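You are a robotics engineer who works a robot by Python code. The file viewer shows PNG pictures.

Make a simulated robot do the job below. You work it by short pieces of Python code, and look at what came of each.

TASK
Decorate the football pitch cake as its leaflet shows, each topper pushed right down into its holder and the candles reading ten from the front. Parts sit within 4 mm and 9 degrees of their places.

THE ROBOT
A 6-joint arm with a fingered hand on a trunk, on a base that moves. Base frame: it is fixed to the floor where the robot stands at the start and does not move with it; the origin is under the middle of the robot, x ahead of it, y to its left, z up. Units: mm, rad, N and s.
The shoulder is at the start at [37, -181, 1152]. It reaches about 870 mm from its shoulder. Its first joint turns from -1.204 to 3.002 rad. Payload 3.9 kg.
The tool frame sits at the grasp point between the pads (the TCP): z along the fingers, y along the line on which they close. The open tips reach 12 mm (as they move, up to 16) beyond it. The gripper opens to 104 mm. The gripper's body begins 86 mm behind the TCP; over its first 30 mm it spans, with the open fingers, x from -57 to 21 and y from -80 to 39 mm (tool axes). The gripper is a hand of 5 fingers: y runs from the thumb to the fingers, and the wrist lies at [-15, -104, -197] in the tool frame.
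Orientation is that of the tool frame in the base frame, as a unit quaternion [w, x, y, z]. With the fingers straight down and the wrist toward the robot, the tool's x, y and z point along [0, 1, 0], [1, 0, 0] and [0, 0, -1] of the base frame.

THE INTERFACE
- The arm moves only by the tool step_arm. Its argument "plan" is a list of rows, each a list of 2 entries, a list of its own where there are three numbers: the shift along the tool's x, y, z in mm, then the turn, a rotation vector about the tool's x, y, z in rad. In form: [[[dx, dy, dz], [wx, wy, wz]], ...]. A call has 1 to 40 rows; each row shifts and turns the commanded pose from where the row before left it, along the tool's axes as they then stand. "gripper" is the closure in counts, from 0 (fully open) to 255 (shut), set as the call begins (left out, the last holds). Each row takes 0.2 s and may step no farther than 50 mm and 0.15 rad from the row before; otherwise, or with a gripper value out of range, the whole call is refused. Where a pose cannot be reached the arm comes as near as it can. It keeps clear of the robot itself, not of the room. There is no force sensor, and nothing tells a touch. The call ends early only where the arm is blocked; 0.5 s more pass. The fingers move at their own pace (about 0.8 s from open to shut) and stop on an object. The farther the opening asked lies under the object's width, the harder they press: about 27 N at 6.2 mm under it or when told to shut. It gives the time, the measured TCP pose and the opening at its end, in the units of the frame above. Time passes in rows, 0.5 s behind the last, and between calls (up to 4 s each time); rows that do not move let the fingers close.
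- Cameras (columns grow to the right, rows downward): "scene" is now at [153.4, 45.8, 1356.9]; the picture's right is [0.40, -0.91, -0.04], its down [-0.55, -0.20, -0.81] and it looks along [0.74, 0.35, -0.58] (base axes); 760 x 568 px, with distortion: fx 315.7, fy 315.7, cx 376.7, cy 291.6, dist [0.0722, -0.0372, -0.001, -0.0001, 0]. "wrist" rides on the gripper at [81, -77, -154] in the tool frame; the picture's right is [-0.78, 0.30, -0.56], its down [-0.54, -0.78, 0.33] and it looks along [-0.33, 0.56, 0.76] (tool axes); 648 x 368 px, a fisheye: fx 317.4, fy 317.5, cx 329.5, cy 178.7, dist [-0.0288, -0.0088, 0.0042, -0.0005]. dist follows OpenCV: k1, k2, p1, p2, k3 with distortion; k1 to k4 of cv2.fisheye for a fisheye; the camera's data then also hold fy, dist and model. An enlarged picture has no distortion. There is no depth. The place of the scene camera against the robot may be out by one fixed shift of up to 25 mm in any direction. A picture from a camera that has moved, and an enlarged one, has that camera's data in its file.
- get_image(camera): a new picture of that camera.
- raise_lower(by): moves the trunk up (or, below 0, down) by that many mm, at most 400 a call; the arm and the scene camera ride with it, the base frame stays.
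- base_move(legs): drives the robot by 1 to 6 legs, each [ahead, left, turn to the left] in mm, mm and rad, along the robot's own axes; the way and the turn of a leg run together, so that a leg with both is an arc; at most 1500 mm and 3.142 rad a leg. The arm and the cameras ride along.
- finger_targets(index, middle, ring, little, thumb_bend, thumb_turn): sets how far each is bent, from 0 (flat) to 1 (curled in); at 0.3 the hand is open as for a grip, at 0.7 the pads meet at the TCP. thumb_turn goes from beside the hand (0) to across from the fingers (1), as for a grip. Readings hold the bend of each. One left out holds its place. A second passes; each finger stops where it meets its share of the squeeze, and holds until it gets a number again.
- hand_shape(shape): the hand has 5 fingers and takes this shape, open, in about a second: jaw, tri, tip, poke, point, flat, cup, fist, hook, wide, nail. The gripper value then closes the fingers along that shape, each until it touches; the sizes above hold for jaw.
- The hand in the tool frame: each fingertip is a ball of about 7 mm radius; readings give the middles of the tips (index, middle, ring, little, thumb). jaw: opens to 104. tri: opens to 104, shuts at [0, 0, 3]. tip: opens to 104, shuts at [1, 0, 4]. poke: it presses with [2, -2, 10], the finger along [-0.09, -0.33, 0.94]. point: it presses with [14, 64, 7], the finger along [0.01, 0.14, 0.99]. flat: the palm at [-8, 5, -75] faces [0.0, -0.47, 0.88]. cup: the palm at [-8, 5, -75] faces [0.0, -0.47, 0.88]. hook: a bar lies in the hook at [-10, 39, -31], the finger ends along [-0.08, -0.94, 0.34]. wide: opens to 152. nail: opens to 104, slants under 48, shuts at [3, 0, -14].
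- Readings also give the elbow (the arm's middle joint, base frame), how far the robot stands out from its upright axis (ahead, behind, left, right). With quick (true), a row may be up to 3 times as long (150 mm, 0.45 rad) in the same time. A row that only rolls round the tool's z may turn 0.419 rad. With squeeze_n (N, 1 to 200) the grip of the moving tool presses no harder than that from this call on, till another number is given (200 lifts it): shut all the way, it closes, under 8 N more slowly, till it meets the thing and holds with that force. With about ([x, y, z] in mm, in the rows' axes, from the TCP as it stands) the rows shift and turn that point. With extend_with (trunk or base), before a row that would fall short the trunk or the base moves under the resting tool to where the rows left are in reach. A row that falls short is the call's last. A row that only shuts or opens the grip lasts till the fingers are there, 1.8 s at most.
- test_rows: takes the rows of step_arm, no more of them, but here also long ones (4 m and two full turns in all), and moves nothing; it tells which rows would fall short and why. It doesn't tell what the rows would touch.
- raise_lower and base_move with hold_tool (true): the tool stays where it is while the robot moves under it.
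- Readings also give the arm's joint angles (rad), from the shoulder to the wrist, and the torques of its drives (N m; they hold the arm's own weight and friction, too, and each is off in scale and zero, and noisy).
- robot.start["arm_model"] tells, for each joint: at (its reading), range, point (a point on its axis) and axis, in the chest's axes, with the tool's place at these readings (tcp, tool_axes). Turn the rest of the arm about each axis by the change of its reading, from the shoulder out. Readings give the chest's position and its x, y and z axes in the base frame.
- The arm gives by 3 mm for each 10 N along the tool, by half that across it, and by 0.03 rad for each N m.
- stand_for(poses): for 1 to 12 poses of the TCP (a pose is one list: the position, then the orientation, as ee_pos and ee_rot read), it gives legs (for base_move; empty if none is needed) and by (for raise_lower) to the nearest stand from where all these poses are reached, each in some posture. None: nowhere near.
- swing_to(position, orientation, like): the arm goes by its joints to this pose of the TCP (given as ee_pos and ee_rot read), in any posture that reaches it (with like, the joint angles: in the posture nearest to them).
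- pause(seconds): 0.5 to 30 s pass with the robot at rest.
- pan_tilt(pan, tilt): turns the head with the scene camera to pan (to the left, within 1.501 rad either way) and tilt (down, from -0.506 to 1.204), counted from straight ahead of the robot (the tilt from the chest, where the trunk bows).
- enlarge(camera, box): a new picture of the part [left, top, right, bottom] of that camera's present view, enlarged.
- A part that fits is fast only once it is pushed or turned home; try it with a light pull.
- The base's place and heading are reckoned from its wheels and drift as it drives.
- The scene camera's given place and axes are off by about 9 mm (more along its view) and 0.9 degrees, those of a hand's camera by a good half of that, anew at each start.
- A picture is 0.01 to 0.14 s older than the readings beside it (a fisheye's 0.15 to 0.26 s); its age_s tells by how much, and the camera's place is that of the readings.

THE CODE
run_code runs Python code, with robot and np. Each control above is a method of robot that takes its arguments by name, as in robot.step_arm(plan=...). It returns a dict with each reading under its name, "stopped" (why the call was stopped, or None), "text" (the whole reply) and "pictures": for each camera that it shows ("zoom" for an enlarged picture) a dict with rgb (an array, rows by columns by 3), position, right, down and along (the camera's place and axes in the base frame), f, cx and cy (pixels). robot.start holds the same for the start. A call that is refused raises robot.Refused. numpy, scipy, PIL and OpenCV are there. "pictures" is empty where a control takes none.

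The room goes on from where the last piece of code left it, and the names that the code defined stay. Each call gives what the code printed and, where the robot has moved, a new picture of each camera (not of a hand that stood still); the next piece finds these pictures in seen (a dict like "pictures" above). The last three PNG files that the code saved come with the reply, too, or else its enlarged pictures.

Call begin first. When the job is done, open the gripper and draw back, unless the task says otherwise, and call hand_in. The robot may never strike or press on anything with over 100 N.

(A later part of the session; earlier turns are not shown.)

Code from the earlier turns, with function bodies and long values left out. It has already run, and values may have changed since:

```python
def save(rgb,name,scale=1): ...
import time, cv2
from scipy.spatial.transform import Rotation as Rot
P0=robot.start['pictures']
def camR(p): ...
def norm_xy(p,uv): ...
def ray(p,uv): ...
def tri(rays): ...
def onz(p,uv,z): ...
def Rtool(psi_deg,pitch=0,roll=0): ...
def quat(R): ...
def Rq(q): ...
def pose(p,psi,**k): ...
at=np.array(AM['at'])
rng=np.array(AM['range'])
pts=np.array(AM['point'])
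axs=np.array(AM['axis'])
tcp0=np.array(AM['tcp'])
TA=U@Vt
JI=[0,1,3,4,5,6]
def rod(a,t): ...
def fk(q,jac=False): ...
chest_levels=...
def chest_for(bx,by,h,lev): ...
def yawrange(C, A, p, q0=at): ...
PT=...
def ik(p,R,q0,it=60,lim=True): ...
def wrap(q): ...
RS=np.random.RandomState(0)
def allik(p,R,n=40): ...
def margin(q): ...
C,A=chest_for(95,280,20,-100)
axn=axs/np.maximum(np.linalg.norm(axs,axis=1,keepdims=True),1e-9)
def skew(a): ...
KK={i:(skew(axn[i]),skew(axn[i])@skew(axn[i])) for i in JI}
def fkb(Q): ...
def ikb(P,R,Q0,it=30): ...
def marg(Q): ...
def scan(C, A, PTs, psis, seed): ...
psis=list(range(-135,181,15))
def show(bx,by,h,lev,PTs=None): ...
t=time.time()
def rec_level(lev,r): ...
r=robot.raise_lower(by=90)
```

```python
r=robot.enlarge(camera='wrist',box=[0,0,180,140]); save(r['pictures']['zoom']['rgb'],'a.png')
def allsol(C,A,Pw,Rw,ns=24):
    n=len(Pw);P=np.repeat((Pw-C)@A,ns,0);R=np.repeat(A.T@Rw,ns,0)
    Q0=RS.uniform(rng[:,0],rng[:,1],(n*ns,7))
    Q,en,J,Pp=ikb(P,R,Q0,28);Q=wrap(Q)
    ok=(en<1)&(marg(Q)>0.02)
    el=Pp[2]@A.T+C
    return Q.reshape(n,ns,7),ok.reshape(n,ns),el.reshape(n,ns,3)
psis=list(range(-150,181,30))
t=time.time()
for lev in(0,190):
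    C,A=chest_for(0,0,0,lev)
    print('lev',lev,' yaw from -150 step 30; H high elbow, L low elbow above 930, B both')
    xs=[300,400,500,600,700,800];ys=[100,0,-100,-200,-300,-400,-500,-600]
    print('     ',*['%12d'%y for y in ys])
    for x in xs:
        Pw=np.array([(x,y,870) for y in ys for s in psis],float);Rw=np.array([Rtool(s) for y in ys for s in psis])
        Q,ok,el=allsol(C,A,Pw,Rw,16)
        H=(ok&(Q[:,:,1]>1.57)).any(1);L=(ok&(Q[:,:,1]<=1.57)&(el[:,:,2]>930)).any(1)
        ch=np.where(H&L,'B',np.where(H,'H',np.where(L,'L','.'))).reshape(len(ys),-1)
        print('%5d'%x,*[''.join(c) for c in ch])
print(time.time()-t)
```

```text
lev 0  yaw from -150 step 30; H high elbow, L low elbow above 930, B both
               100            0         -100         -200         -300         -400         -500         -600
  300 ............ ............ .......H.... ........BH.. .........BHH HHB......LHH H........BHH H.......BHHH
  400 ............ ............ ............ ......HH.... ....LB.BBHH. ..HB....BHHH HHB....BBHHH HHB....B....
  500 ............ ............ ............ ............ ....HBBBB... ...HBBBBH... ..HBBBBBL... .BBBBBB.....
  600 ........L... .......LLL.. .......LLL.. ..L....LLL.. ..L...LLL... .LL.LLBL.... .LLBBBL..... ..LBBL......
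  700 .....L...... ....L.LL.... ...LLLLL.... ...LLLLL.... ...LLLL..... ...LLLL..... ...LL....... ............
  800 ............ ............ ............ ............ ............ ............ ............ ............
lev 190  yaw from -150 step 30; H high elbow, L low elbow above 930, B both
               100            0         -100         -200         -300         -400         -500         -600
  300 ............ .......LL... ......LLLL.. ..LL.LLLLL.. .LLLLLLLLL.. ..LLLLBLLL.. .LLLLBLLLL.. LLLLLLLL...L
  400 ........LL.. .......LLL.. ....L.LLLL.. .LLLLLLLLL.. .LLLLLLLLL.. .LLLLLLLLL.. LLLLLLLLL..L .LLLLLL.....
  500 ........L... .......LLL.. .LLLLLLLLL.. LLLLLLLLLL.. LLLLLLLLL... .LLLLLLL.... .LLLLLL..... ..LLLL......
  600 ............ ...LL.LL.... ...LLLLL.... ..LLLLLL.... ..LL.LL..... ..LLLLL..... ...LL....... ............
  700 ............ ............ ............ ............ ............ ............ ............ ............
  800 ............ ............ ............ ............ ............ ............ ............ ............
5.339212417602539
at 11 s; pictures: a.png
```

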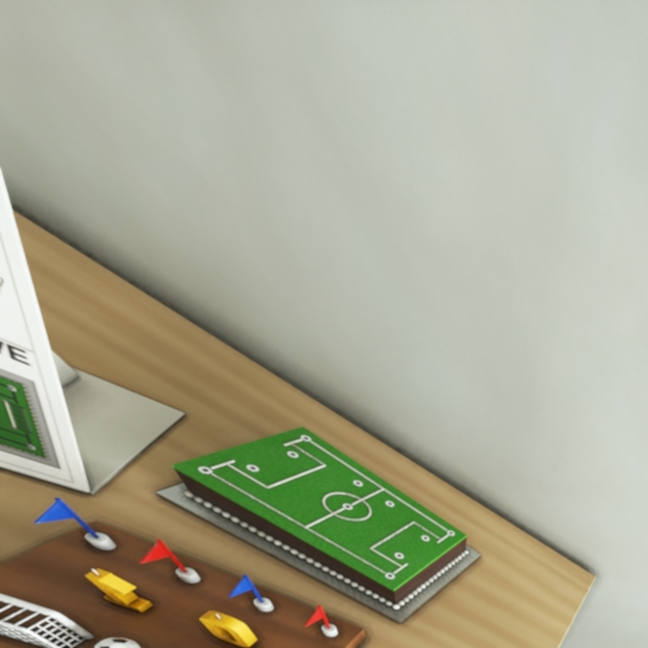

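```python
psis=list(range(-135,181,15))
def show(bx,by,h,lev,PTs=None):
    C,A=chest_for(bx,by,h,lev)
    PTs=PTs or PT
    keys,res=scan(C,A,PTs,psis,(h,np.array([0.7,0.3,0,1.6,0,-1.2,0])))
    print('stand',bx,by,h,lev)
    for j,k in enumerate(keys):
        q=res[min(psis,key=lambda s:abs(s-h))][1][j]
        print('  %4s'%k,''.join(('#' if res[s][2][j]>25 else '+') if res[s][0][j] else ('|' if s%90==0 else '.') for s in psis),q[JI],(C+A@fk(q,True)[3][2]).round())
print('      ',''.join('|' if s%90==0 else '.' for s in psis),psis[0])
for st in[(100,300,30,100),(100,300,30,190),(100,200,45,100),(100,200,45,190),(100,300,45,100),(100,300,45,190),(100,400,15,100),(100,150,60,190),(100,400,30,100)]: show(*st)
```

```text
...|.....|.....|.....| -135
stand 100 300 30 100
   cBL ...|..########.|.....| [ 0.78  0.24  1.02  0.27 -1.14 -0.14] [ 461.  205. 1042.]
   cBR ...|#########..|.....| [ 0.59  0.7   1.08  0.79 -1.13 -0.34] [ 458.   50. 1057.]
    c1 ...|###########|.....| [ 0.6   0.46  1.32  0.48 -1.28 -0.11] [ 447.  120. 1023.]
   cFL ...|##############...| [ 0.31  0.16  1.8   0.15 -1.43  0.04] [341. 167. 950.]
    g1 ...|.....|#########..| [-0.33 -0.12  2.45 -0.06 -1.44 -0.09] [118. 143. 937.]
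    g2 ...|.###+|.....|...+## [-0.9   0.85  2.42  0.02 -0.9   0.82] [ 201. -140. 1100.]
    f1 ...|##############...| [-0.06 -0.02  2.12 -0.01 -1.39 -0.01] [209. 158. 923.]
    f4 ...|.####+....+##....| [-0.79  1.28  2.06  0.32 -0.51  0.99] [ 327. -146. 1168.]
   one ...|###############..| [-0.29  0.26  2.34  0.15 -1.36  0.18] [192.  44. 942.]
stand 100 300 30 190
   cBL ...|....+###...|.....| [ 0.86  0.21  0.54  0.29 -0.78 -0.26] [ 469.  223. 1159.]
   cBR ...|..######...|.....| [ 0.73  0.58  0.61  0.79 -0.88 -0.62] [ 475.   95. 1161.]
    c1 ...|.+########.|.....| [ 0.58  0.39  1.04  0.46 -1.02 -0.23] [ 435.  138. 1108.]
   cFL ..+###############...| [ 0.23  0.13  1.56  0.13 -1.15 -0.  ] [ 317.  166. 1035.]
    g1 ...##...###########..| [-0.42 -0.08  2.17 -0.04 -1.11 -0.05] [ 100.  118. 1034.]
    g2 ...#########+++|.....| [-0.91  0.87  2.12  0.02 -0.56  0.85] [ 201. -145. 1193.]
    f1 ..#################..| [-0.13 -0.01  1.85 -0.01 -1.08 -0.  ] [ 193.  147. 1015.]
    f4 ..##################.| [-0.5   0.79  1.85  0.51 -0.65  0.33] [ 250.  -98. 1130.]
   one ...################..| [-0.33  0.16  2.06  0.1  -1.07  0.09] [ 164.   63. 1029.]
stand 100 200 45 100
   cBL ...|..#########|.....| [ 0.69  0.44  1.09  0.49 -1.17 -0.22] [ 494.  134. 1039.]
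   cBR ...+###########|.....| [ 0.22  1.01  1.29  1.15 -0.98 -0.28] [ 488.  -66. 1087.]
    c1 ...|############.....| [ 0.42  0.71  1.44  0.74 -1.22 -0.09] [ 486.   22. 1036.]
   cFL ...|.##############..| [ 0.23  0.38  1.84  0.35 -1.38  0.1 ] [397.  66. 961.]
    g1 ...|.....|.#########.| [-0.32 -0.09  2.44 -0.05 -1.45 -0.07] [166.  49. 935.]
    g2 ...|..###|.....|.....+ [-1.04  0.82  2.47 -0.18 -0.82  0.93] [ 287. -214. 1121.]
    f1 ...|.##############..| [-0.09  0.13  2.13  0.09 -1.37  0.07] [271.  52. 926.]
    f4 ...|..###|.....|.+##.| [-0.85  1.12  2.11  0.17 -0.59  0.97] [ 392. -188. 1140.]
   one ...|.###############.| [-0.35  0.36  2.36  0.19 -1.31  0.26] [266. -56. 956.]
stand 100 200 45 190
   cBL ...|....#####..|.....| [ 0.76  0.38  0.67  0.5  -0.86 -0.39] [ 492.  161. 1145.]
   cBR ...|.########+.|.....| [ 0.35  0.8   0.96  1.07 -0.9  -0.55] [ 485.  -10. 1142.]
    c1 ...|.##########|.....| [ 0.42  0.59  1.17  0.68 -1.02 -0.25] [ 469.   50. 1108.]
   cFL ...################..| [ 0.18  0.29  1.59  0.29 -1.12  0.01] [ 369.   75. 1041.]
    g1 ...|##...###########.| [-0.41 -0.06  2.16 -0.03 -1.11 -0.04] [ 154.   22. 1032.]
    g2 ...|#########++|.....| [-0.99  0.8   2.17 -0.09 -0.56  0.88] [ 283. -211. 1196.]
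    f1 ...#################.| [-0.14  0.09  1.85  0.07 -1.07  0.03] [ 250.   50. 1017.]
    f4 ...|#################| [-0.74  0.91  1.91  0.33 -0.47  0.61] [ 346. -184. 1178.]
   one ...|################.| [-0.37  0.22  2.07  0.13 -1.05  0.12] [ 228.  -33. 1036.]
stand 100 300 45 100
   cBL ...|+##########+.....| [ 0.47  0.69  1.28  0.75 -1.15 -0.2 ] [ 492.  136. 1038.]
   cBR ...###########.|.....| [-0.    1.24  1.17  1.58 -0.83 -0.52] [ 486.  -15. 1146.]
    c1 ..+#############+....| [ 0.12  1.06  1.5   1.1  -0.98 -0.07] [ 481.   15. 1097.]
   cFL ...|..#############..| [-0.12  0.86  1.99  0.64 -1.09  0.36] [ 422.    9. 1038.]
    g1 ...|.#####.....|....## [-0.99  1.01  2.49 -0.1  -0.88  1.07] [ 350. -106. 1137.]
    g2 ...|.....|.....|.....| [-1.57  1.46  2.24 -1.03 -1.    2.25] [ 452.  -72. 1227.]
    f1 ...|.###############.| [-0.48  0.71  2.27  0.31 -1.05  0.5 ] [ 331.  -32. 1021.]
    f4 ...|+....|.....|....## [-0.98  1.13  1.89 -0.62 -0.28  1.72] [ 386.  -97. 1156.]
   one ...|.....|.....|..+### [-1.06  1.37  2.3  -0.26 -0.69  1.54] [ 442.  -75. 1198.]
stand 100 300 45 190
   cBL ...|..########.|.....| [ 0.52  0.57  0.94  0.72 -0.94 -0.4 ] [ 483.  172. 1121.]
   cBR ...|+########..|.....| [ 0.32  0.95  0.77  1.37 -0.9  -0.84] [ 494.   55. 1173.]
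    c1 ...|###########|.....| [ 0.2   0.83  1.25  0.98 -0.93 -0.29] [ 466.   62. 1134.]
   cFL ...#################++ [-0.08  0.6   1.75  0.53 -0.99  0.12] [ 378.   55. 1073.]
    g1 ...|#################| [-0.73  0.4   2.25  0.1  -0.86  0.32] [ 203.  -37. 1100.]
    g2 ...|.....|.....|.....| [-1.54  1.58  1.89 -1.24 -0.66  2.72] [ 477.  -50. 1318.]
    f1 ...|#################| [-0.4   0.42  1.99  0.26 -0.92  0.21] [ 272.   21. 1058.]
    f4 ...#######+...+####### [-1.02  1.16  1.56 -0.54  0.04  1.69] [ 386. -102. 1253.]
   one ...|#################| [-0.73  0.68  2.12  0.19 -0.71  0.52] [ 281.  -71. 1135.]
stand 100 400 15 100
   cBL ...|...#####+..|.....| [ 0.92  0.06  0.79  0.07 -1.03 -0.05] [ 442.  280. 1072.]
   cBR ...|..#####....|.....| [ 1.01  0.44  0.55  0.5  -0.98 -0.45] [ 464.  163. 1115.]
    c1 ...|.########..|.....| [ 0.79  0.24  1.08  0.25 -1.22 -0.12] [ 426.  216. 1044.]
   cFL ..################...| [ 0.39 -0.01  1.69 -0.01 -1.41 -0.  ] [310. 270. 957.]
    g1 ...|....##########...| [-0.27 -0.05  2.4  -0.03 -1.46 -0.03] [ 99. 226. 931.]
    g2 ...|####.|.....|.###.| [-0.76  1.1   2.3   0.29 -0.78  0.86] [ 163.  -77. 1128.]
    f1 ...##############....| [-0.   -0.1   2.06 -0.08 -1.39 -0.05] [182. 266. 926.]
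    f4 ...##############....| [-0.3   0.94  1.97  0.63 -0.88  0.42] [ 205.  -38. 1061.]
   one ...##############....| [-0.18  0.2   2.25  0.14 -1.4   0.13] [152. 155. 932.]
stand 100 150 60 190
   cBL ...|...#######.|.....| [ 0.57  0.65  0.8   0.86 -0.92 -0.56] [ 524.  116. 1142.]
   cBR ...|##########+|.....| [-0.07  1.11  1.01  1.67 -0.75 -0.78] [ 533.  -59. 1199.]
    c1 ...|+###########.....| [ 0.1   0.93  1.26  1.13 -0.86 -0.33] [ 521.  -18. 1154.]
   cFL ..##################+| [-0.03  0.64  1.67  0.6  -0.97  0.07] [ 448.   -8. 1081.]
    g1 ...|.################| [-0.53  0.23  2.2   0.1  -1.02  0.16] [ 263.  -83. 1054.]
    g2 ...|.....|.....|.....| [-1.47  1.46  2.   -1.06 -0.64  2.4 ] [ 535. -121. 1314.]
    f1 ...|.################| [-0.28  0.39  1.91  0.28 -0.96  0.15] [ 346.  -40. 1045.]
    f4 ...|.....|.....|.....| [-1.47  1.73  1.62 -1.37 -0.56  3.08] [ 577.  -45. 1323.]
   one ...|.################# [-0.57  0.53  2.1   0.23 -0.85  0.35] [ 347. -124. 1092.]
stand 100 400 30 100
   cBL ...|.#########.|.....| [ 0.66  0.45  1.15  0.49 -1.18 -0.2 ] [ 457.  228. 1034.]
   cBR ...|+#######...|.....| [ 0.64  0.85  0.85  1.   -1.09 -0.59] [ 466.  114. 1093.]
    c1 ...############|.....| [ 0.48  0.71  1.34  0.75 -1.21 -0.16] [ 439.  136. 1043.]
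   cFL ...|##############...| [ 0.11  0.55  1.92  0.48 -1.31  0.19] [344. 129. 977.]
    g1 ...|.....|.....|.##### [-1.    1.18  2.44 -0.12 -0.83  1.25] [ 285.  -58. 1165.]
    g2 ...+.....|.....|.....+ [-1.07  0.89  2.2  -0.48 -0.71  1.27] [ 191.  -55. 1133.]
    f1 ...|###############..| [-0.34  0.54  2.23  0.3  -1.17  0.35] [234.  68. 981.]
    f4 ...|##...|.....|####.| [-0.89  1.35  1.49 -0.63  0.12  1.99] [ 339.  -46. 1188.]
   one ...|.#####+....|+###.| [-0.97  1.39  2.27 -0.07 -0.64  1.42] [ 346.  -45. 1199.]
at 11 s; pictures: none, as the robot has not moved
```

```python
S={'r':r}
def upd(r):
    if 'ee_pos' in r and 'joint angles' in r: S['r']=r
    return r
def cur():
    r=S['r'];return np.array(r['ee_pos'],float),Rq(r['ee_rot'])
def brief(r=None):
    r=r or S['r'];R=Rq(r['ee_rot'])
    print('t',r['time'],'pos',r['ee_pos'],'psi %.1f'%np.degrees(np.arctan2(R[1,1],R[0,1])),'z',(R[:,2]*100).round(1),'open',r['opening'],'q',r['joint angles'],'stop',r['stopped'])
C,A=chest_for(-7,1.5,0,190)
q,e=ik(A.T@(np.array([520,-250,1080])-C),A.T@Rtool(0),[0.5,0.3,0,1.9,0,-1.3,0]);print(q,e,C+A@fk(q,True)[3][2])
r=upd(robot.swing_to(position=[520,-250,1080],orientation=quat(Rtool(0)),like=[float(x) for x in q]));print(r['text'])
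```

```text
[ 0.49  0.08  0.    1.92  0.08 -1.77  0.03] 0.00975988654523482 [ 189.87 -209.58 1070.2 ]
time: 18.1
ee_pos: [521.4, -249.7, 1079.6]
ee_rot: [0.001, 0.707, 0.707, 0.0]
opening: 103.8
shape: jaw
bend: [0.3, 0.3, 0.3, 0.3, 0.3, 0.97]
fingertips: [[6.0, 58.2, 2.3], [-11.0, 59.0, 3.8], [-28.1, 59.2, -0.5], [-43.4, 56.9, -19.0], [-0.1, -59.8, 2.3]]
joint angles: [0.487, 0.077, 0.0, 1.939, 0.075, -1.775, 0.026]
joint torques: [14.46, 1.36, -1.5, 7.3, -0.47, 0.57, -0.02]
elbow: [190.3, -204.5, 1069.2]
trunk travel left (down, up): [-450.0, 8.0]
robot x, y, heading: [-7.0, 1.5, 0.002]
stands out: [596.0, 284.0, 284.0, 312.0]
chest position: [-27.3, -3.3, 1346.2]
chest axes: [[1.0, 0.0, -0.0014], [0.0, 1.0, 0.0021], [0.0014, -0.0021, 1.0]]
head pan, tilt: [0.3, 0.721]
at 18 s; pictures: scene, wrist
```

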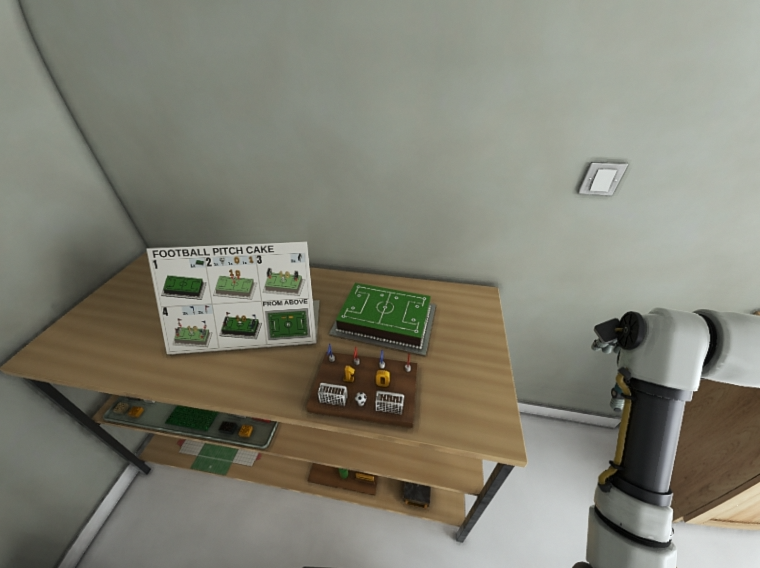

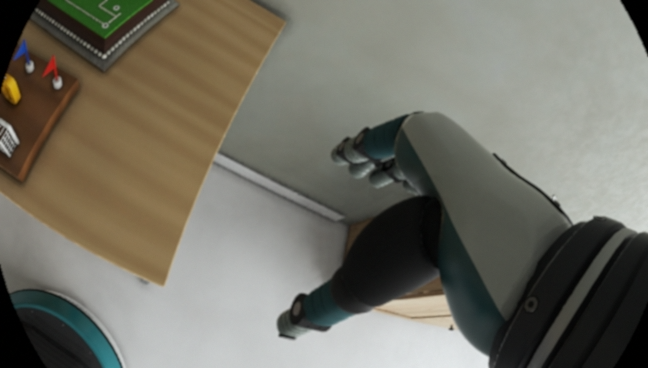

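```python
def rows_to(p0,R0,p1,R1,step=30,astep=0.12,n=None):
    rv=Rot.from_matrix(R0.T@R1).as_rotvec()
    n=n or int(max(1,np.ceil(np.linalg.norm(p1-p0)/step),np.ceil(np.linalg.norm(rv)/astep)))
    rows=[];R=R0.copy();dR=Rot.from_rotvec(rv/n).as_matrix()
    for i in range(n):
        rows.append([[float(x) for x in R.T@((p1-p0)/n)],[float(x) for x in rv/n]]);R=R@dR
    return rows
def goto(p=None,R=None,step=30,astep=0.12,check=True,**kw):
    p0,R0=cur();p=p0 if p is None else np.array(p,float);R=R0 if R is None else R
    rows=rows_to(p0,R0,p,R,step,astep)
    for i in range(0,len(rows),40):
        if check:
            t=robot.test_rows(plan=rows[i:i+40]);S['test']=t
            if not reach_ok(t): raise RuntimeError('test_rows: '+t['text'])
        r=upd(robot.step_arm(plan=rows[i:i+40],**kw))
        if r['stopped']: print('STOPPED',r['stopped']);break
    return r
p0,R0=cur()
t=robot.test_rows(plan=rows_to(p0,R0,np.array([470,-300,1100.]),Rtool(0)));print(t)
t=robot.test_rows(plan=rows_to(p0,R0,np.array([970,-300,1100.]),Rtool(0)));print(t)
```

```text
{'stopped': None, 'text': 'every row is in reach\nfingertips at the last pose, as now bent (base frame): [[527.0, -294.0, 1097.0], [528.0, -311.0, 1096.0], [528.0, -328.0, 1100.0], [526.0, -343.0, 1119.0], [410.0, -300.0, 1098.0]]', 'every row is in reach': '', 'fingertips at the last pose, as now bent (base frame)': [[527.0, -294.0, 1097.0], [528.0, -311.0, 1096.0], [528.0, -328.0, 1100.0], [526.0, -343.0, 1119.0], [410.0, -300.0, 1098.0]], 'pictures': {}}
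{'stopped': None, 'text': 'would fall short: row 9, 10, 11, 12, 13, 14, 15, 16 (row 9: the arm is stretched; short by 28.0 mm and 0.0 rad; no clear posture reaches the last pose from here; it does with the base 300.0 mm ahead and 0.0 to the left; with extend_with the robot looks for a place from which the rows are in reach)\nfingertips at the last pose, as now bent (base frame): [[1026.0, -294.0, 1096.0], [1027.0, -311.0, 1095.0], [1027.0, -328.0, 1099.0], [1025.0, -343.0, 1118.0], [909.0, -300.0, 1098.0]]', 'would fall short': 'row 9, 10, 11, 12, 13, 14, 15, 16 (row 9: the arm is stretched; short by 28.0 mm and 0.0 rad; no clear posture reaches the last pose from here; it does with the base 300.0 mm ahead and 0.0 to the left; with extend_with the robot looks for a place from which the rows are in reach)', 'fingertips at the last pose, as now bent (base frame)': [[1026.0, -294.0, 1096.0], [1027.0, -311.0, 1095.0], [1027.0, -328.0, 1099.0], [1025.0, -343.0, 1118.0], [909.0, -300.0, 1098.0]], 'pictures': {}}
at 18 s; pictures: scene, wrist
```

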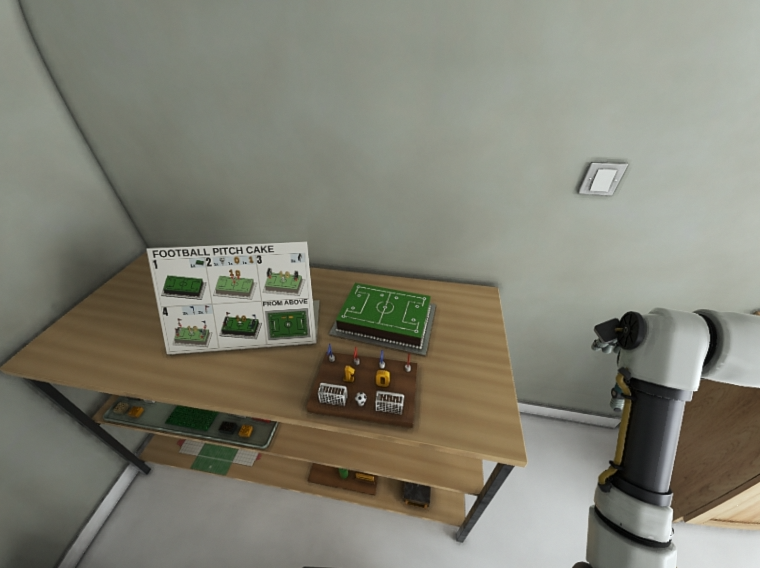

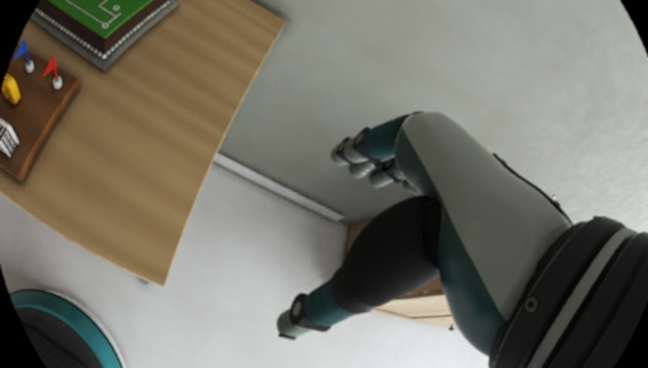

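```python
def reach_ok(t): return 'every row is in reach' in t
goto([470,-320,1100],Rtool(0));brief()
r=upd(robot.base_move(legs=[[0,290,0],[50,0,0],[0,0,0.49]]));print(r['text'])
r=upd(robot.pan_tilt(pan=-0.55,tilt=1.1))
```

```text
t 19.2 pos [466.6, -320.8, 1100.5] psi 0.1 z [   0.3    0.  -100. ] open 103.8 q [0.34, 0.496, 0.0, 2.15, 0.48, -1.777, 0.267] stop None
time: 23.6
ee_pos: [614.7, 224.5, 1100.3]
ee_rot: [-0.001, 0.515, 0.857, -0.001]
opening: 103.8
shape: jaw
bend: [0.3, 0.3, 0.3, 0.3, 0.3, 0.97]
fingertips: [[6.0, 58.2, 2.3], [-11.0, 59.0, 3.8], [-28.1, 59.2, -0.5], [-43.4, 56.9, -19.0], [-0.1, -59.8, 2.3]]
joint angles: [0.346, 0.496, 0.0, 2.147, 0.482, -1.784, 0.267]
joint torques: [11.55, 5.28, -1.49, 6.01, -0.79, 0.56, -0.08]
elbow: [329.4, 55.3, 1085.5]
trunk travel left (down, up): [-449.0, 8.0]
robot x, y, heading: [56.1, 287.3, 0.493]
stands out: [543.0, 317.0, 294.0, 413.0]
chest position: [27.9, 271.5, 1346.0]
chest axes: [[0.8828, 0.4697, -0.0009], [-0.4697, 0.8828, 0.003], [0.0022, -0.0022, 1.0]]
head pan, tilt: [0.3, 0.721]
at 25 s; pictures: scene, wrist
```

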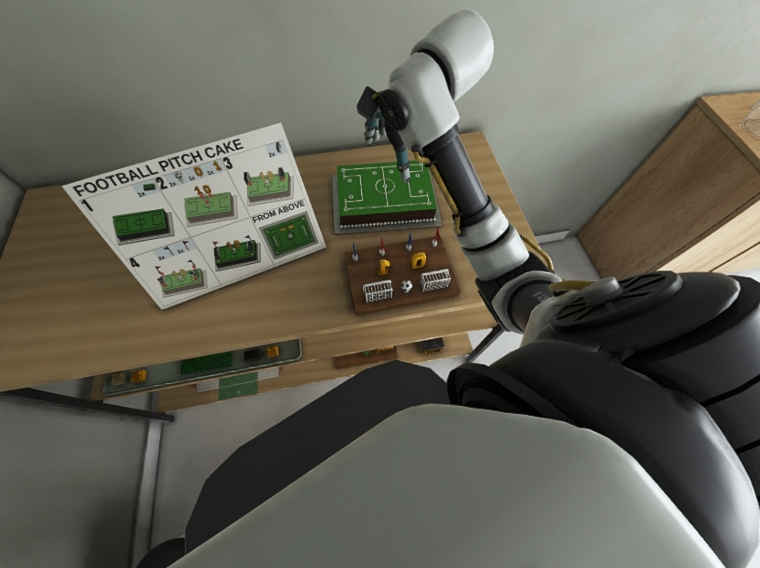

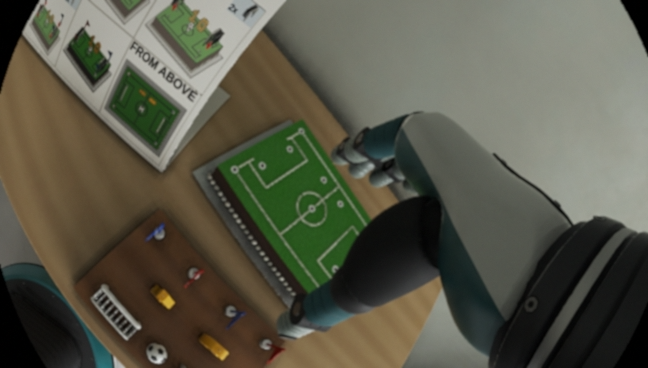

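```python
for st in[(56,287,28,100),(90,287,28,100),(90,287,28,190)]: show(*st)
ps=seen['scene']
# shelf front edges: use start picture + this one (plane intersection of the edge lines)
def line_plane(p,a,b):
    o,d1=ray(p,a);_,d2=ray(p,b);n=np.cross(d1,d2);return o,n/np.linalg.norm(n)
for z in(0,):
    print('left foot',onz(P0['scene'],(156,489),0))
for z in (100,150,200,250,300):
    print(z,onz(P0['scene'],(148,471),z),onz(P0['scene'],(400,560),z),'|',onz(ps,(200,404),z),onz(ps,(450,358),z))
save(cv2.resize(ps['rgb'][290:460,60:520],None,fx=2.5,fy=2.5,interpolation=cv2.INTER_CUBIC),'a.png')
```

```text
stand 56 287 28 100
   cBL ...|.....|.....|.....| [ 1.26  0.18  0.12  0.26 -0.73 -0.32] [ 471.  233. 1177.]
   cBR ...|..+####+...|.....| [ 1.07  0.54  0.4   0.64 -0.98 -0.66] [ 473.  107. 1140.]
    c1 ...|..#######..|.....| [ 0.85  0.35  0.94  0.4  -1.17 -0.26] [ 436.  152. 1067.]
   cFL ...###############...| [ 0.47  0.11  1.57  0.13 -1.37 -0.03] [328. 182. 971.]
    g1 ...|.....#########...| [-0.16 -0.08  2.31 -0.03 -1.48 -0.09] [122. 145. 926.]
    g2 ...|.####+.....|.###.| [-0.74  1.03  2.34  0.3  -0.85  0.78] [ 211. -160. 1113.]
    f1 ...|##############...| [ 0.09 -0.02  1.96  0.   -1.38 -0.04] [205. 167. 928.]
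    f4 ...|##############...| [-0.4   1.04  1.99  0.64 -0.78  0.47] [ 259. -135. 1090.]
   one ...|##############...| [-0.1   0.2   2.19  0.17 -1.41  0.09] [184.  72. 930.]
stand 90 287 28 100
   cBL ...|...######..|.....| [ 0.89  0.18  0.84  0.22 -1.07 -0.17] [ 459.  210. 1066.]
   cBR ...|.########..|.....| [ 0.72  0.6   0.96  0.7  -1.13 -0.4 ] [ 459.   64. 1064.]
    c1 ...|.#########+|.....| [ 0.7   0.37  1.21  0.41 -1.26 -0.17] [ 443.  133. 1033.]
   cFL .+.################+.| [ 0.38  0.08  1.71  0.09 -1.42 -0.02] [334. 181. 957.]
    g1 ...|.....|.#######...| [-0.24 -0.21  2.39 -0.11 -1.47 -0.18] [114. 171. 936.]
    g2 ...|.####+.....|.....| [-0.84  0.96  2.41  0.15 -0.86  0.81] [ 212. -162. 1110.]
    f1 ...|##############...| [ 0.01 -0.1   2.05 -0.06 -1.39 -0.08] [203. 177. 926.]
    f4 ...|#######+..+#.....| [-0.64  1.21  2.07  0.44 -0.62  0.81] [ 299. -160. 1146.]
   one ...|##############...| [-0.18  0.13  2.28  0.11 -1.42  0.05] [182.  81. 928.]
stand 90 287 28 190
   cBL ...|.....|.....|.....| [ 1.23  0.15 -0.17  0.31 -0.43 -0.4 ] [ 495.  238. 1267.]
   cBR ...|...####....|.....| [ 0.96  0.5   0.28  0.74 -0.79 -0.77] [ 489.  110. 1205.]
    c1 ...|..#######..|.....| [ 0.69  0.32  0.89  0.41 -0.98 -0.28] [ 436.  147. 1124.]
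   cFL ...+#############+...| [ 0.31  0.06  1.46  0.09 -1.13 -0.05] [ 314.  176. 1042.]
    g1 ...#.....##########..| [-0.34 -0.14  2.12 -0.06 -1.13 -0.12] [  96.  136. 1029.]
    g2 ...#################.| [-0.75  0.73  2.15  0.21 -0.71  0.53] [ 164. -130. 1146.]
    f1 ..##################.| [-0.06 -0.07  1.78 -0.04 -1.08 -0.06] [ 189.  159. 1016.]
    f4 ..#################..| [-0.36  0.69  1.83  0.53 -0.77  0.18] [ 233.  -82. 1097.]
   one ...################..| [-0.25  0.09  2.01  0.08 -1.11  0.  ] [ 157.   83. 1020.]
left foot [ 325.77 1151.12    0.  ]
100 [ 345.83 1159.24  100.  ] [467.19 166.79 100.  ] | [357.78 997.69 100.  ] [479.34 -71.39 100.  ]
150 [ 338.18 1114.95  150.  ] [454.71 161.98 150.  ] | [349.51 971.98 150.  ] [466.74 -58.99 150.  ]
200 [ 330.52 1070.65  200.  ] [442.22 157.16 200.  ] | [341.25 946.27 200.  ] [454.14 -46.59 200.  ]
250 [ 322.87 1026.36  250.  ] [429.74 152.35 250.  ] | [332.98 920.56 250.  ] [441.54 -34.2  250.  ]
300 [315.21 982.07 300.  ] [417.26 147.54 300.  ] | [324.71 894.84 300.  ] [428.94 -21.8  300.  ]
at 25 s; pictures: a.png
```

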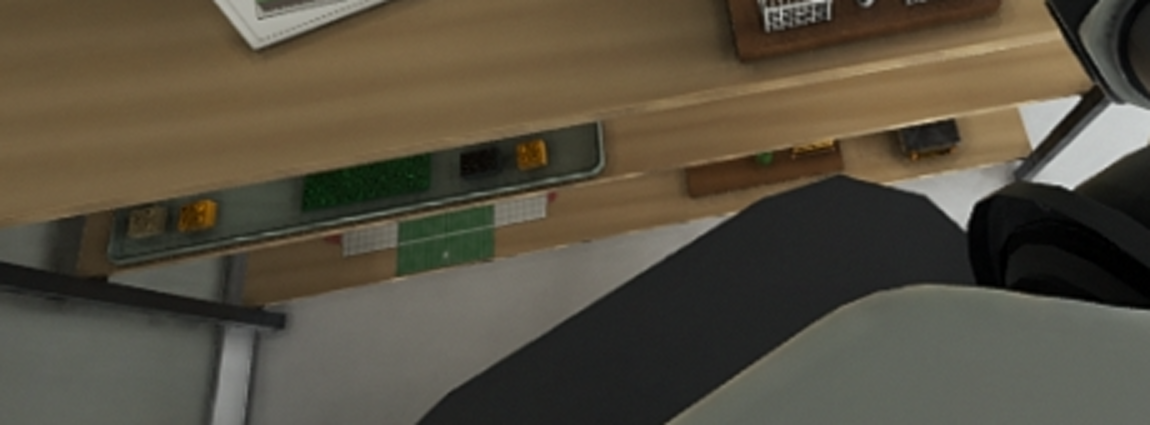

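```python
h=0.493
r=upd(robot.base_move(legs=[[45*np.cos(h),-45*np.sin(h),0],[0,0,0.03]]));print(r['text'])
r=upd(robot.pan_tilt(pan=-0.68,tilt=0.95))
```

```text
time: 27.0
ee_pos: [660.1, 243.6, 1100.5]
ee_rot: [0.0, 0.501, 0.865, 0.001]
opening: 103.8
shape: jaw
bend: [0.3, 0.3, 0.3, 0.3, 0.3, 0.97]
fingertips: [[6.0, 58.2, 2.3], [-11.0, 59.0, 3.8], [-28.1, 59.2, -0.5], [-43.4, 56.9, -19.0], [-0.1, -59.8, 2.3]]
joint angles: [0.346, 0.494, 0.0, 2.147, 0.48, -1.784, 0.267]
joint torques: [11.48, 6.04, -1.27, 5.07, -0.62, 0.74, -0.05]
elbow: [382.3, 65.1, 1083.1]
trunk travel left (down, up): [-449.0, 8.0]
robot x, y, heading: [98.9, 288.0, 0.518]
stands out: [543.0, 308.0, 294.0, 412.0]
chest position: [72.0, 271.9, 1346.0]
chest axes: [[0.8677, 0.497, -0.0004], [-0.497, 0.8677, 0.0027], [0.0017, -0.0021, 1.0]]
head pan, tilt: [-0.552, 1.101]
at 28 s; pictures: scene, wrist
```

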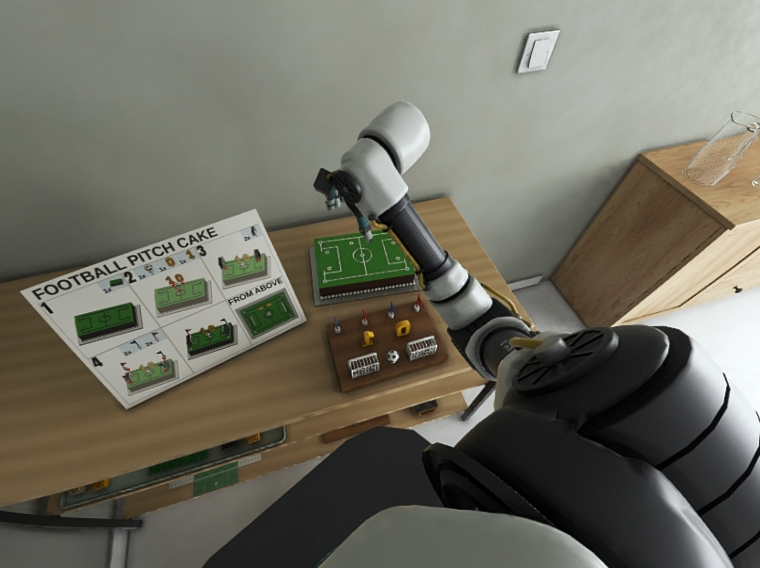

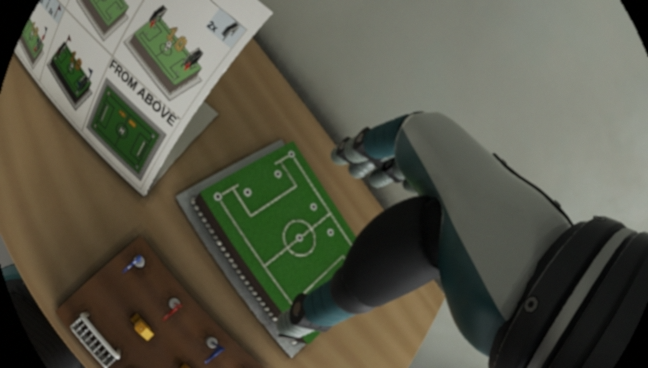

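```python
np.set_printoptions(precision=4)
print({k:v for k,v in seen['wrist'].items() if k!='rgb'})
def zoom(cam,box,name=None):
    z=robot.enlarge(camera=cam,box=[int(round(b)) for b in box])['pictures']['zoom']
    if name: save(z['rgb'],name)
    return z
z=zoom('wrist',[75,70,180,185],'a.png');print({k:v for k,v in z.items() if k!='rgb'},z['rgb'].shape)
z=zoom('wrist',[170,130,370,340],'b.png');print({k:v for k,v in z.items() if k!='rgb'},z['rgb'].shape)
z=zoom('scene',[320,290,450,400],'c.png');print({k:v for k,v in z.items() if k!='rgb'},z['rgb'].shape)
np.set_printoptions(precision=2)
ps,pw=seen['scene'],seen['wrist']
for n,a,b in[('leaf TR',(256,209),(272,14)),('leaf BR',(305,322),(146,196)),('foot back',(303,289),(217,114))]:
    print(n,tri([ray(ps,a),ray(pw,b)]))
print(onz(ps,(126,410),808))
```

```text
{'position': array([ 553.5,  277.2, 1254.7]), 'right': array([ 0.6442, -0.5256,  0.5558]), 'down': array([-0.4083, -0.8507, -0.3313]), 'along': array([ 0.6469, -0.0135, -0.7624]), 'f': 317.4, 'cx': 329.5, 'cy': 178.7, 'fy': 317.5, 'dist': array([-0.0288, -0.0088,  0.0042, -0.0005]), 'model': 'fisheye', 'age_s': 0.232}
{'position': array([ 553.5,  277.2, 1254.7]), 'right': array([ 0.6442, -0.5256,  0.5558]), 'down': array([-0.4083, -0.8507, -0.3313]), 'along': array([ 0.6469, -0.0135, -0.7624]), 'f': 1019.3, 'cx': 1171.1, 'cy': 560.4, 'age_s': 0.232} (648, 648, 3)
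{'position': array([ 553.5,  277.2, 1254.7]), 'right': array([ 0.6442, -0.5256,  0.5558]), 'down': array([-0.4083, -0.8507, -0.3313]), 'along': array([ 0.6469, -0.0135, -0.7624]), 'f': 806.7, 'cx': 518.8, 'cy': 137.9, 'age_s': 0.232} (648, 648, 3)
{'position': array([ 183.9,  267. , 1515.6]), 'right': array([-0.1597, -0.9872, -0.0017]), 'down': array([-0.8056,  0.1313, -0.5777]), 'along': array([ 0.5705, -0.0909, -0.8162]), 'f': 1641.8, 'cx': 337.3, 'cy': 8.4, 'age_s': 0.107} (568, 760, 3)
leaf TR (array([ 753.19,  435.04, 1068.38]), [4.319665876762437, 4.3196658767621186])
leaf BR (array([634.07, 392.2 , 775.75]), [2.092342847832713, 2.0923428478328034])
foot back (array([731.5 , 407.57, 853.77]), [44.2653770791787, 44.265377079178656])
[460.04 761.41 808.  ]
at 28 s; pictures: a.png, b.png, c.png
```

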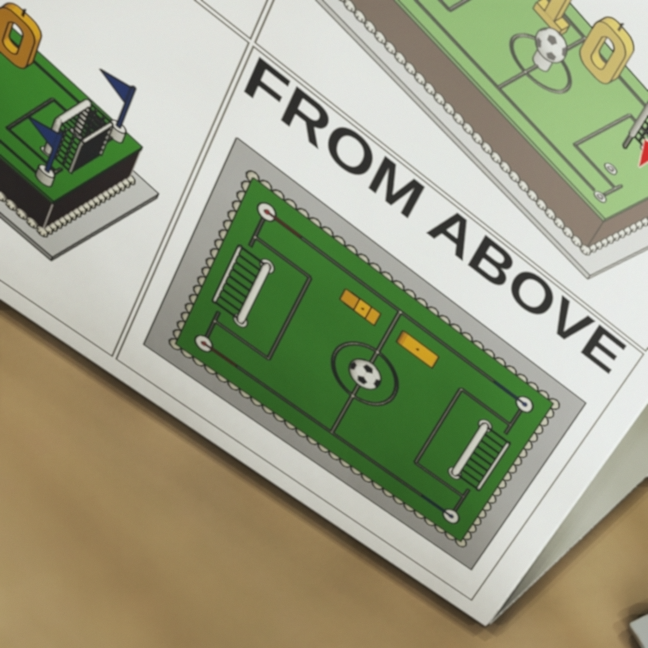

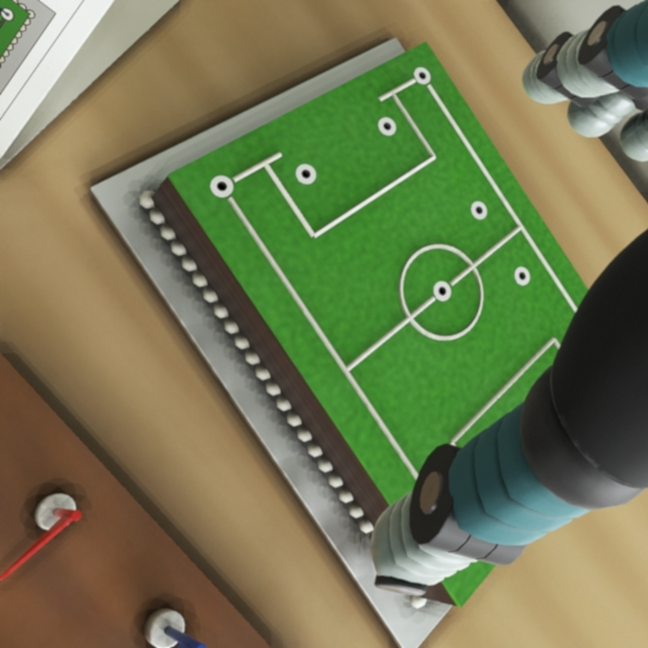

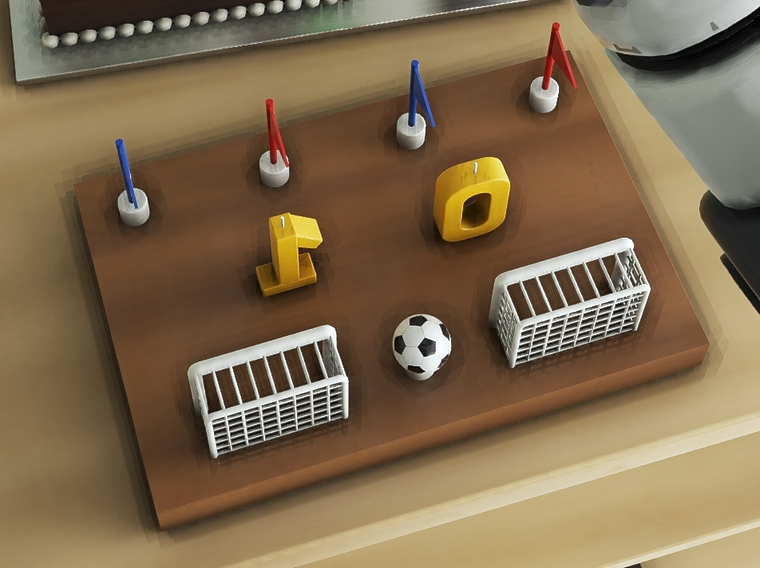

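```python
def interp_level(l):
    a=(l-100)/90;c=chest_levels[100][0]*(1-a)+chest_levels[190][0]*a;A=chest_levels[100][1]*(1-a)+chest_levels[190][1]*a
    chest_levels[l]=(c,A)
interp_level(130);interp_level(70)
for l in(70,130): show(99,288,29.7,l)
r=upd(robot.raise_lower(by=-60));brief();print(r['chest position'])
r=upd(robot.hand_shape(shape='tip'));print(r['fingertips'],r['bend'])
goto([760,200,980],Rtool(30));brief()
z=zoom('wrist',[150,20,450,320],'a.png')
```

```text
stand 99 288 29.7 70
   cBL ...|..########.|.....| [ 0.82  0.22  1.06  0.24 -1.22 -0.12] [ 465.  202. 1018.]
   cBR ...|##########.|.....| [ 0.62  0.7   1.17  0.76 -1.2  -0.28] [ 460.   39. 1030.]
    c1 ...|###########+.....| [ 0.66  0.44  1.37  0.45 -1.36 -0.09] [454. 118. 999.]
   cFL ...|##############...| [ 0.37  0.12  1.83  0.12 -1.52  0.03] [351. 175. 925.]
    g1 ...|.....|....####...| [-0.23 -0.23  2.5  -0.14 -1.58 -0.18] [128. 179. 906.]
    g2 ...|..#..|.....|...+#| [-0.76  0.71  2.56  0.12 -1.16  0.62] [ 181. -123. 1027.]
    f1 ...|##..##########...| [ 0.01 -0.08  2.17 -0.06 -1.5  -0.05] [218. 176. 895.]
    f4 ...|.####|.....|###..| [-0.63  1.2   2.19  0.55 -0.73  0.74] [ 320. -151. 1112.]
   one ...|.##############..| [-0.2   0.19  2.4   0.13 -1.5   0.14] [202.  63. 903.]
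stand 99 288 29.7 130
   cBL ...|...######..|.....| [ 0.81  0.2   0.86  0.24 -1.02 -0.16] [ 460.  206. 1080.]
   cBR ...|.########..|.....| [ 0.62  0.63  0.97  0.74 -1.06 -0.39] [ 458.   58. 1083.]
    c1 ...|.##########|.....| [ 0.61  0.4   1.22  0.43 -1.2  -0.15] [ 441.  124. 1050.]
   cFL .+#################+.| [ 0.3   0.11  1.7   0.1  -1.33  0.01] [329. 169. 978.]
    g1 ...|.....|########...| [-0.34 -0.17  2.34 -0.09 -1.33 -0.13] [105. 147. 970.]
    g2 ...|.....|.....|.###.| [-1.13  1.34  2.24 -0.39 -0.62  1.64] [ 319. -168. 1229.]
    f1 ...|##############...| [-0.07 -0.07  2.02 -0.05 -1.29 -0.04] [199. 159. 955.]
    f4 ...|########+######..| [-0.63  1.07  2.02  0.42 -0.63  0.7 ] [ 288. -149. 1141.]
   one ...|###############..| [-0.27  0.14  2.23  0.09 -1.29  0.09] [175.  66. 964.]
t 29.5 pos [661.6, 245.8, 1041.9] psi 29.8 z [  -0.1    0.3 -100. ] open 103.8 q [0.351, 0.508, 0.0, 2.162, 0.492, -1.784, 0.279] stop None
[74.9, 275.0, 1285.2]
[[-0.5, 55.8, 2.6], [-9.3, -3.3, -42.6], [-25.6, -7.8, -51.1], [-36.6, -9.4, -56.4], [-0.1, -59.8, 2.3]] [0.31, 0.9, 0.93, 0.92, 0.3, 0.97]
t 31.9 pos [760.8, 201.1, 979.9] psi 29.9 z [  -0.4    0.  -100. ] open 101.5 q [0.415, 0.595, 0.0, 1.721, 0.579, -1.454, 0.082] stop None
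at 32 s; pictures: scene, wrist, a.png
```

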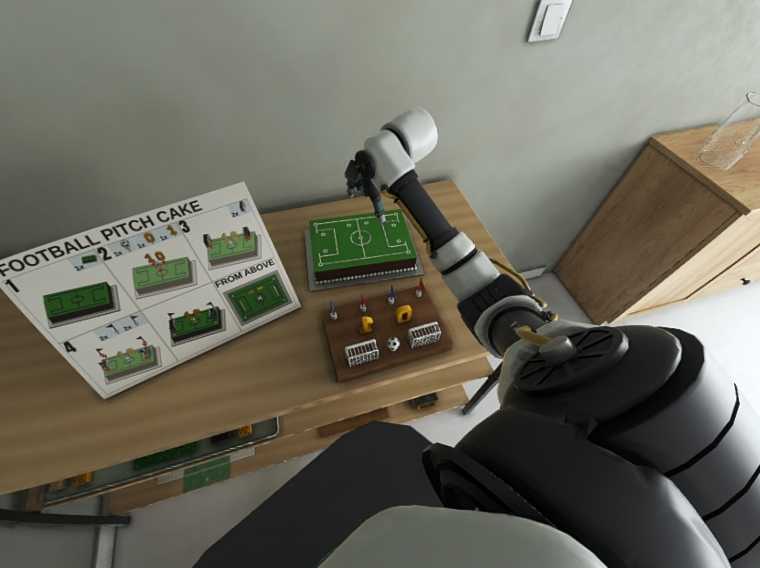

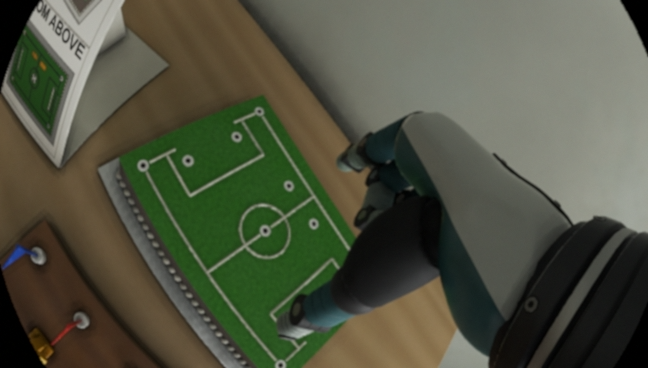

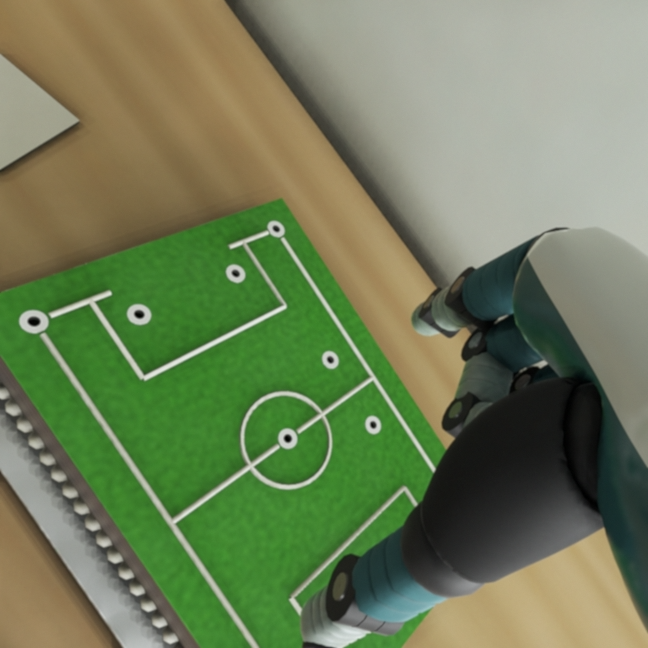

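```python
ps,pw=seen['scene'],seen['wrist']
zs=zoom('scene',[300,200,425,290],'a.png')
for n,a,b in[('FL',(318,268),(143,165)),('BL',(314,225),(259,111)),('ctr',(361,238),(265,230))]:
    print(n,tri([ray(ps,a),ray(pw,b)]))
z2=zoom('wrist',[120,140,200,200],'b.png')
```

```text
FL (array([714.17, 334.99, 827.96]), [3.5648661296218416, 3.56486612962191])
BL (array([861.78, 336.16, 838.85]), [4.922267402846175, 4.922267402846335])
ctr (array([797.94, 214.38, 829.48]), [3.8952883789281048, 3.8952883789281163])
at 32 s; pictures: a.png, b.png
```

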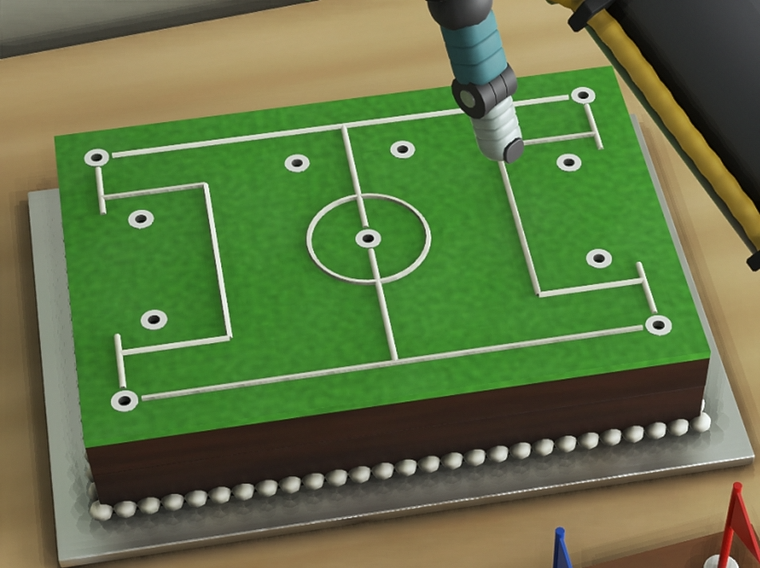

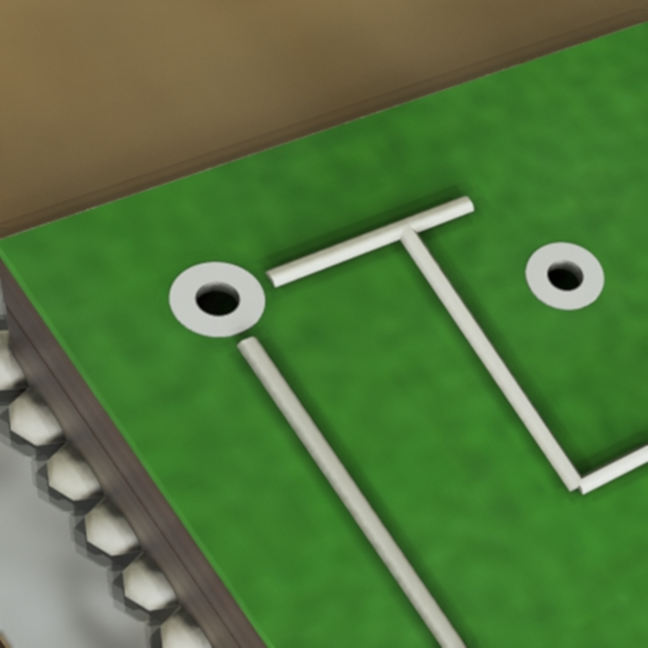

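```python
from scipy import ndimage as ndi
def proj(p,X):
    X=np.atleast_2d(np.array(X,float));Xc=(X-np.array(p['position']))@camR(p)
    return proj_c(p,Xc)
def proj_c(p,Xc):
    x=Xc[:,0]/Xc[:,2];y=Xc[:,1]/Xc[:,2];d=p.get('dist')
    if d is not None:
        if len(d)==4:
            r=np.hypot(x,y);th=np.arctan(r);td=th*(1+d[0]*th**2+d[1]*th**4+d[2]*th**6+d[3]*th**8);s=td/np.maximum(r,1e-9);x=x*s;y=y*s
        else:
            r2=x*x+y*y;k=1+d[0]*r2+d[1]*r2**2+d[4]*r2**3
            x,y=x*k+2*d[2]*x*y+d[3]*(r2+2*x*x),y*k+d[2]*(r2+2*y*y)+2*d[3]*x*y
    return np.c_[p['f']*x+p['cx'],p.get('fy',p['f'])*y+p['cy']]
def find_rings(rgb):
    a=rgb.astype(float);g=a[...,1]-(a[...,0]+a[...,2])/2
    green=(g/(a[...,1]+8))>0.30
    # blue channel mid-level edge
    lab,n=ndi.label(~green);out=[]
    for i,sl in enumerate(ndi.find_objects(lab)):
        m=lab[sl]==i+1;A=m.sum()
        if A<120 or A>40000:continue
        if sl[0].start==0 or sl[1].start==0 or sl[0].stop==rgb.shape[0] or sl[1].stop==rgb.shape[1]:continue
        m=ndi.binary_fill_holes(m);yy,xx=np.nonzero(m);A=len(yy)
        cv=np.cov(np.c_[xx,yy].T);ea=4*np.pi*np.sqrt(max(np.linalg.det(cv),1e-9));ev=np.linalg.eigvalsh(cv)
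        if abs(A/ea-1)>0.012 or ev[1]/ev[0]>9:continue
        cx,cy=xx.mean()+sl[1].start,yy.mean()+sl[0].start
        lum=a[sl].mean(2)[m]
        if a[int(cy),int(cx)].mean()>0.6*np.percentile(lum,70):continue
        out.append((cx,cy,2*np.sqrt(ev[1]),2*np.sqrt(ev[0])))
    return out
print(np.array(find_rings(zs['rgb'])));print(np.array(find_rings(z2['rgb'])))
HN=['FL','BL','FR','BR','gLF','gLB','gRF','gRB','c1','c0','ctr']
uvs=dict(FL=(124,400),BL=(96,157),FR=(658,324),BR=(583,95),gLF=(153,319),gLB=(140,218),gRF=(598,258),gRB=(568,162),c1=(296,162),c0=(402,149),ctr=(367,238))
H={k:onz(zs,v,832) for k,v in uvs.items()}
for k in HN:print(k,H[k])
```

```text
[[402.08 149.05  12.62   9.09]
 [296.6  162.71  12.78   9.17]
 [568.61 162.18  12.81   9.05]
 [140.47 218.72  13.26   9.53]
 [598.59 258.17  13.27   9.89]
 [153.52 319.31  13.74  10.33]
 [658.15 324.77  13.63  10.39]
 [124.22 400.54  14.1   10.97]]
[[564.33 275.64  40.32  33.88]
 [216.72 299.07  48.75  38.26]]
FL [719.84 324.34 832.  ]
BL [866.85 328.34 832.  ]
FR [726.82  94.71 832.  ]
BR [873.65  98.64 832.  ]
gLF [763.18 309.29 832.  ]
gLB [824.66 310.9  832.  ]
gRF [768.97 112.56 832.  ]
gRB [830.38 114.22 832.  ]
c1 [849.52 237.83 832.  ]
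c0 [850.53 188.49 832.  ]
ctr [796.75 211.91 832.  ]
at 32 s; pictures: none, as the robot has not moved
```

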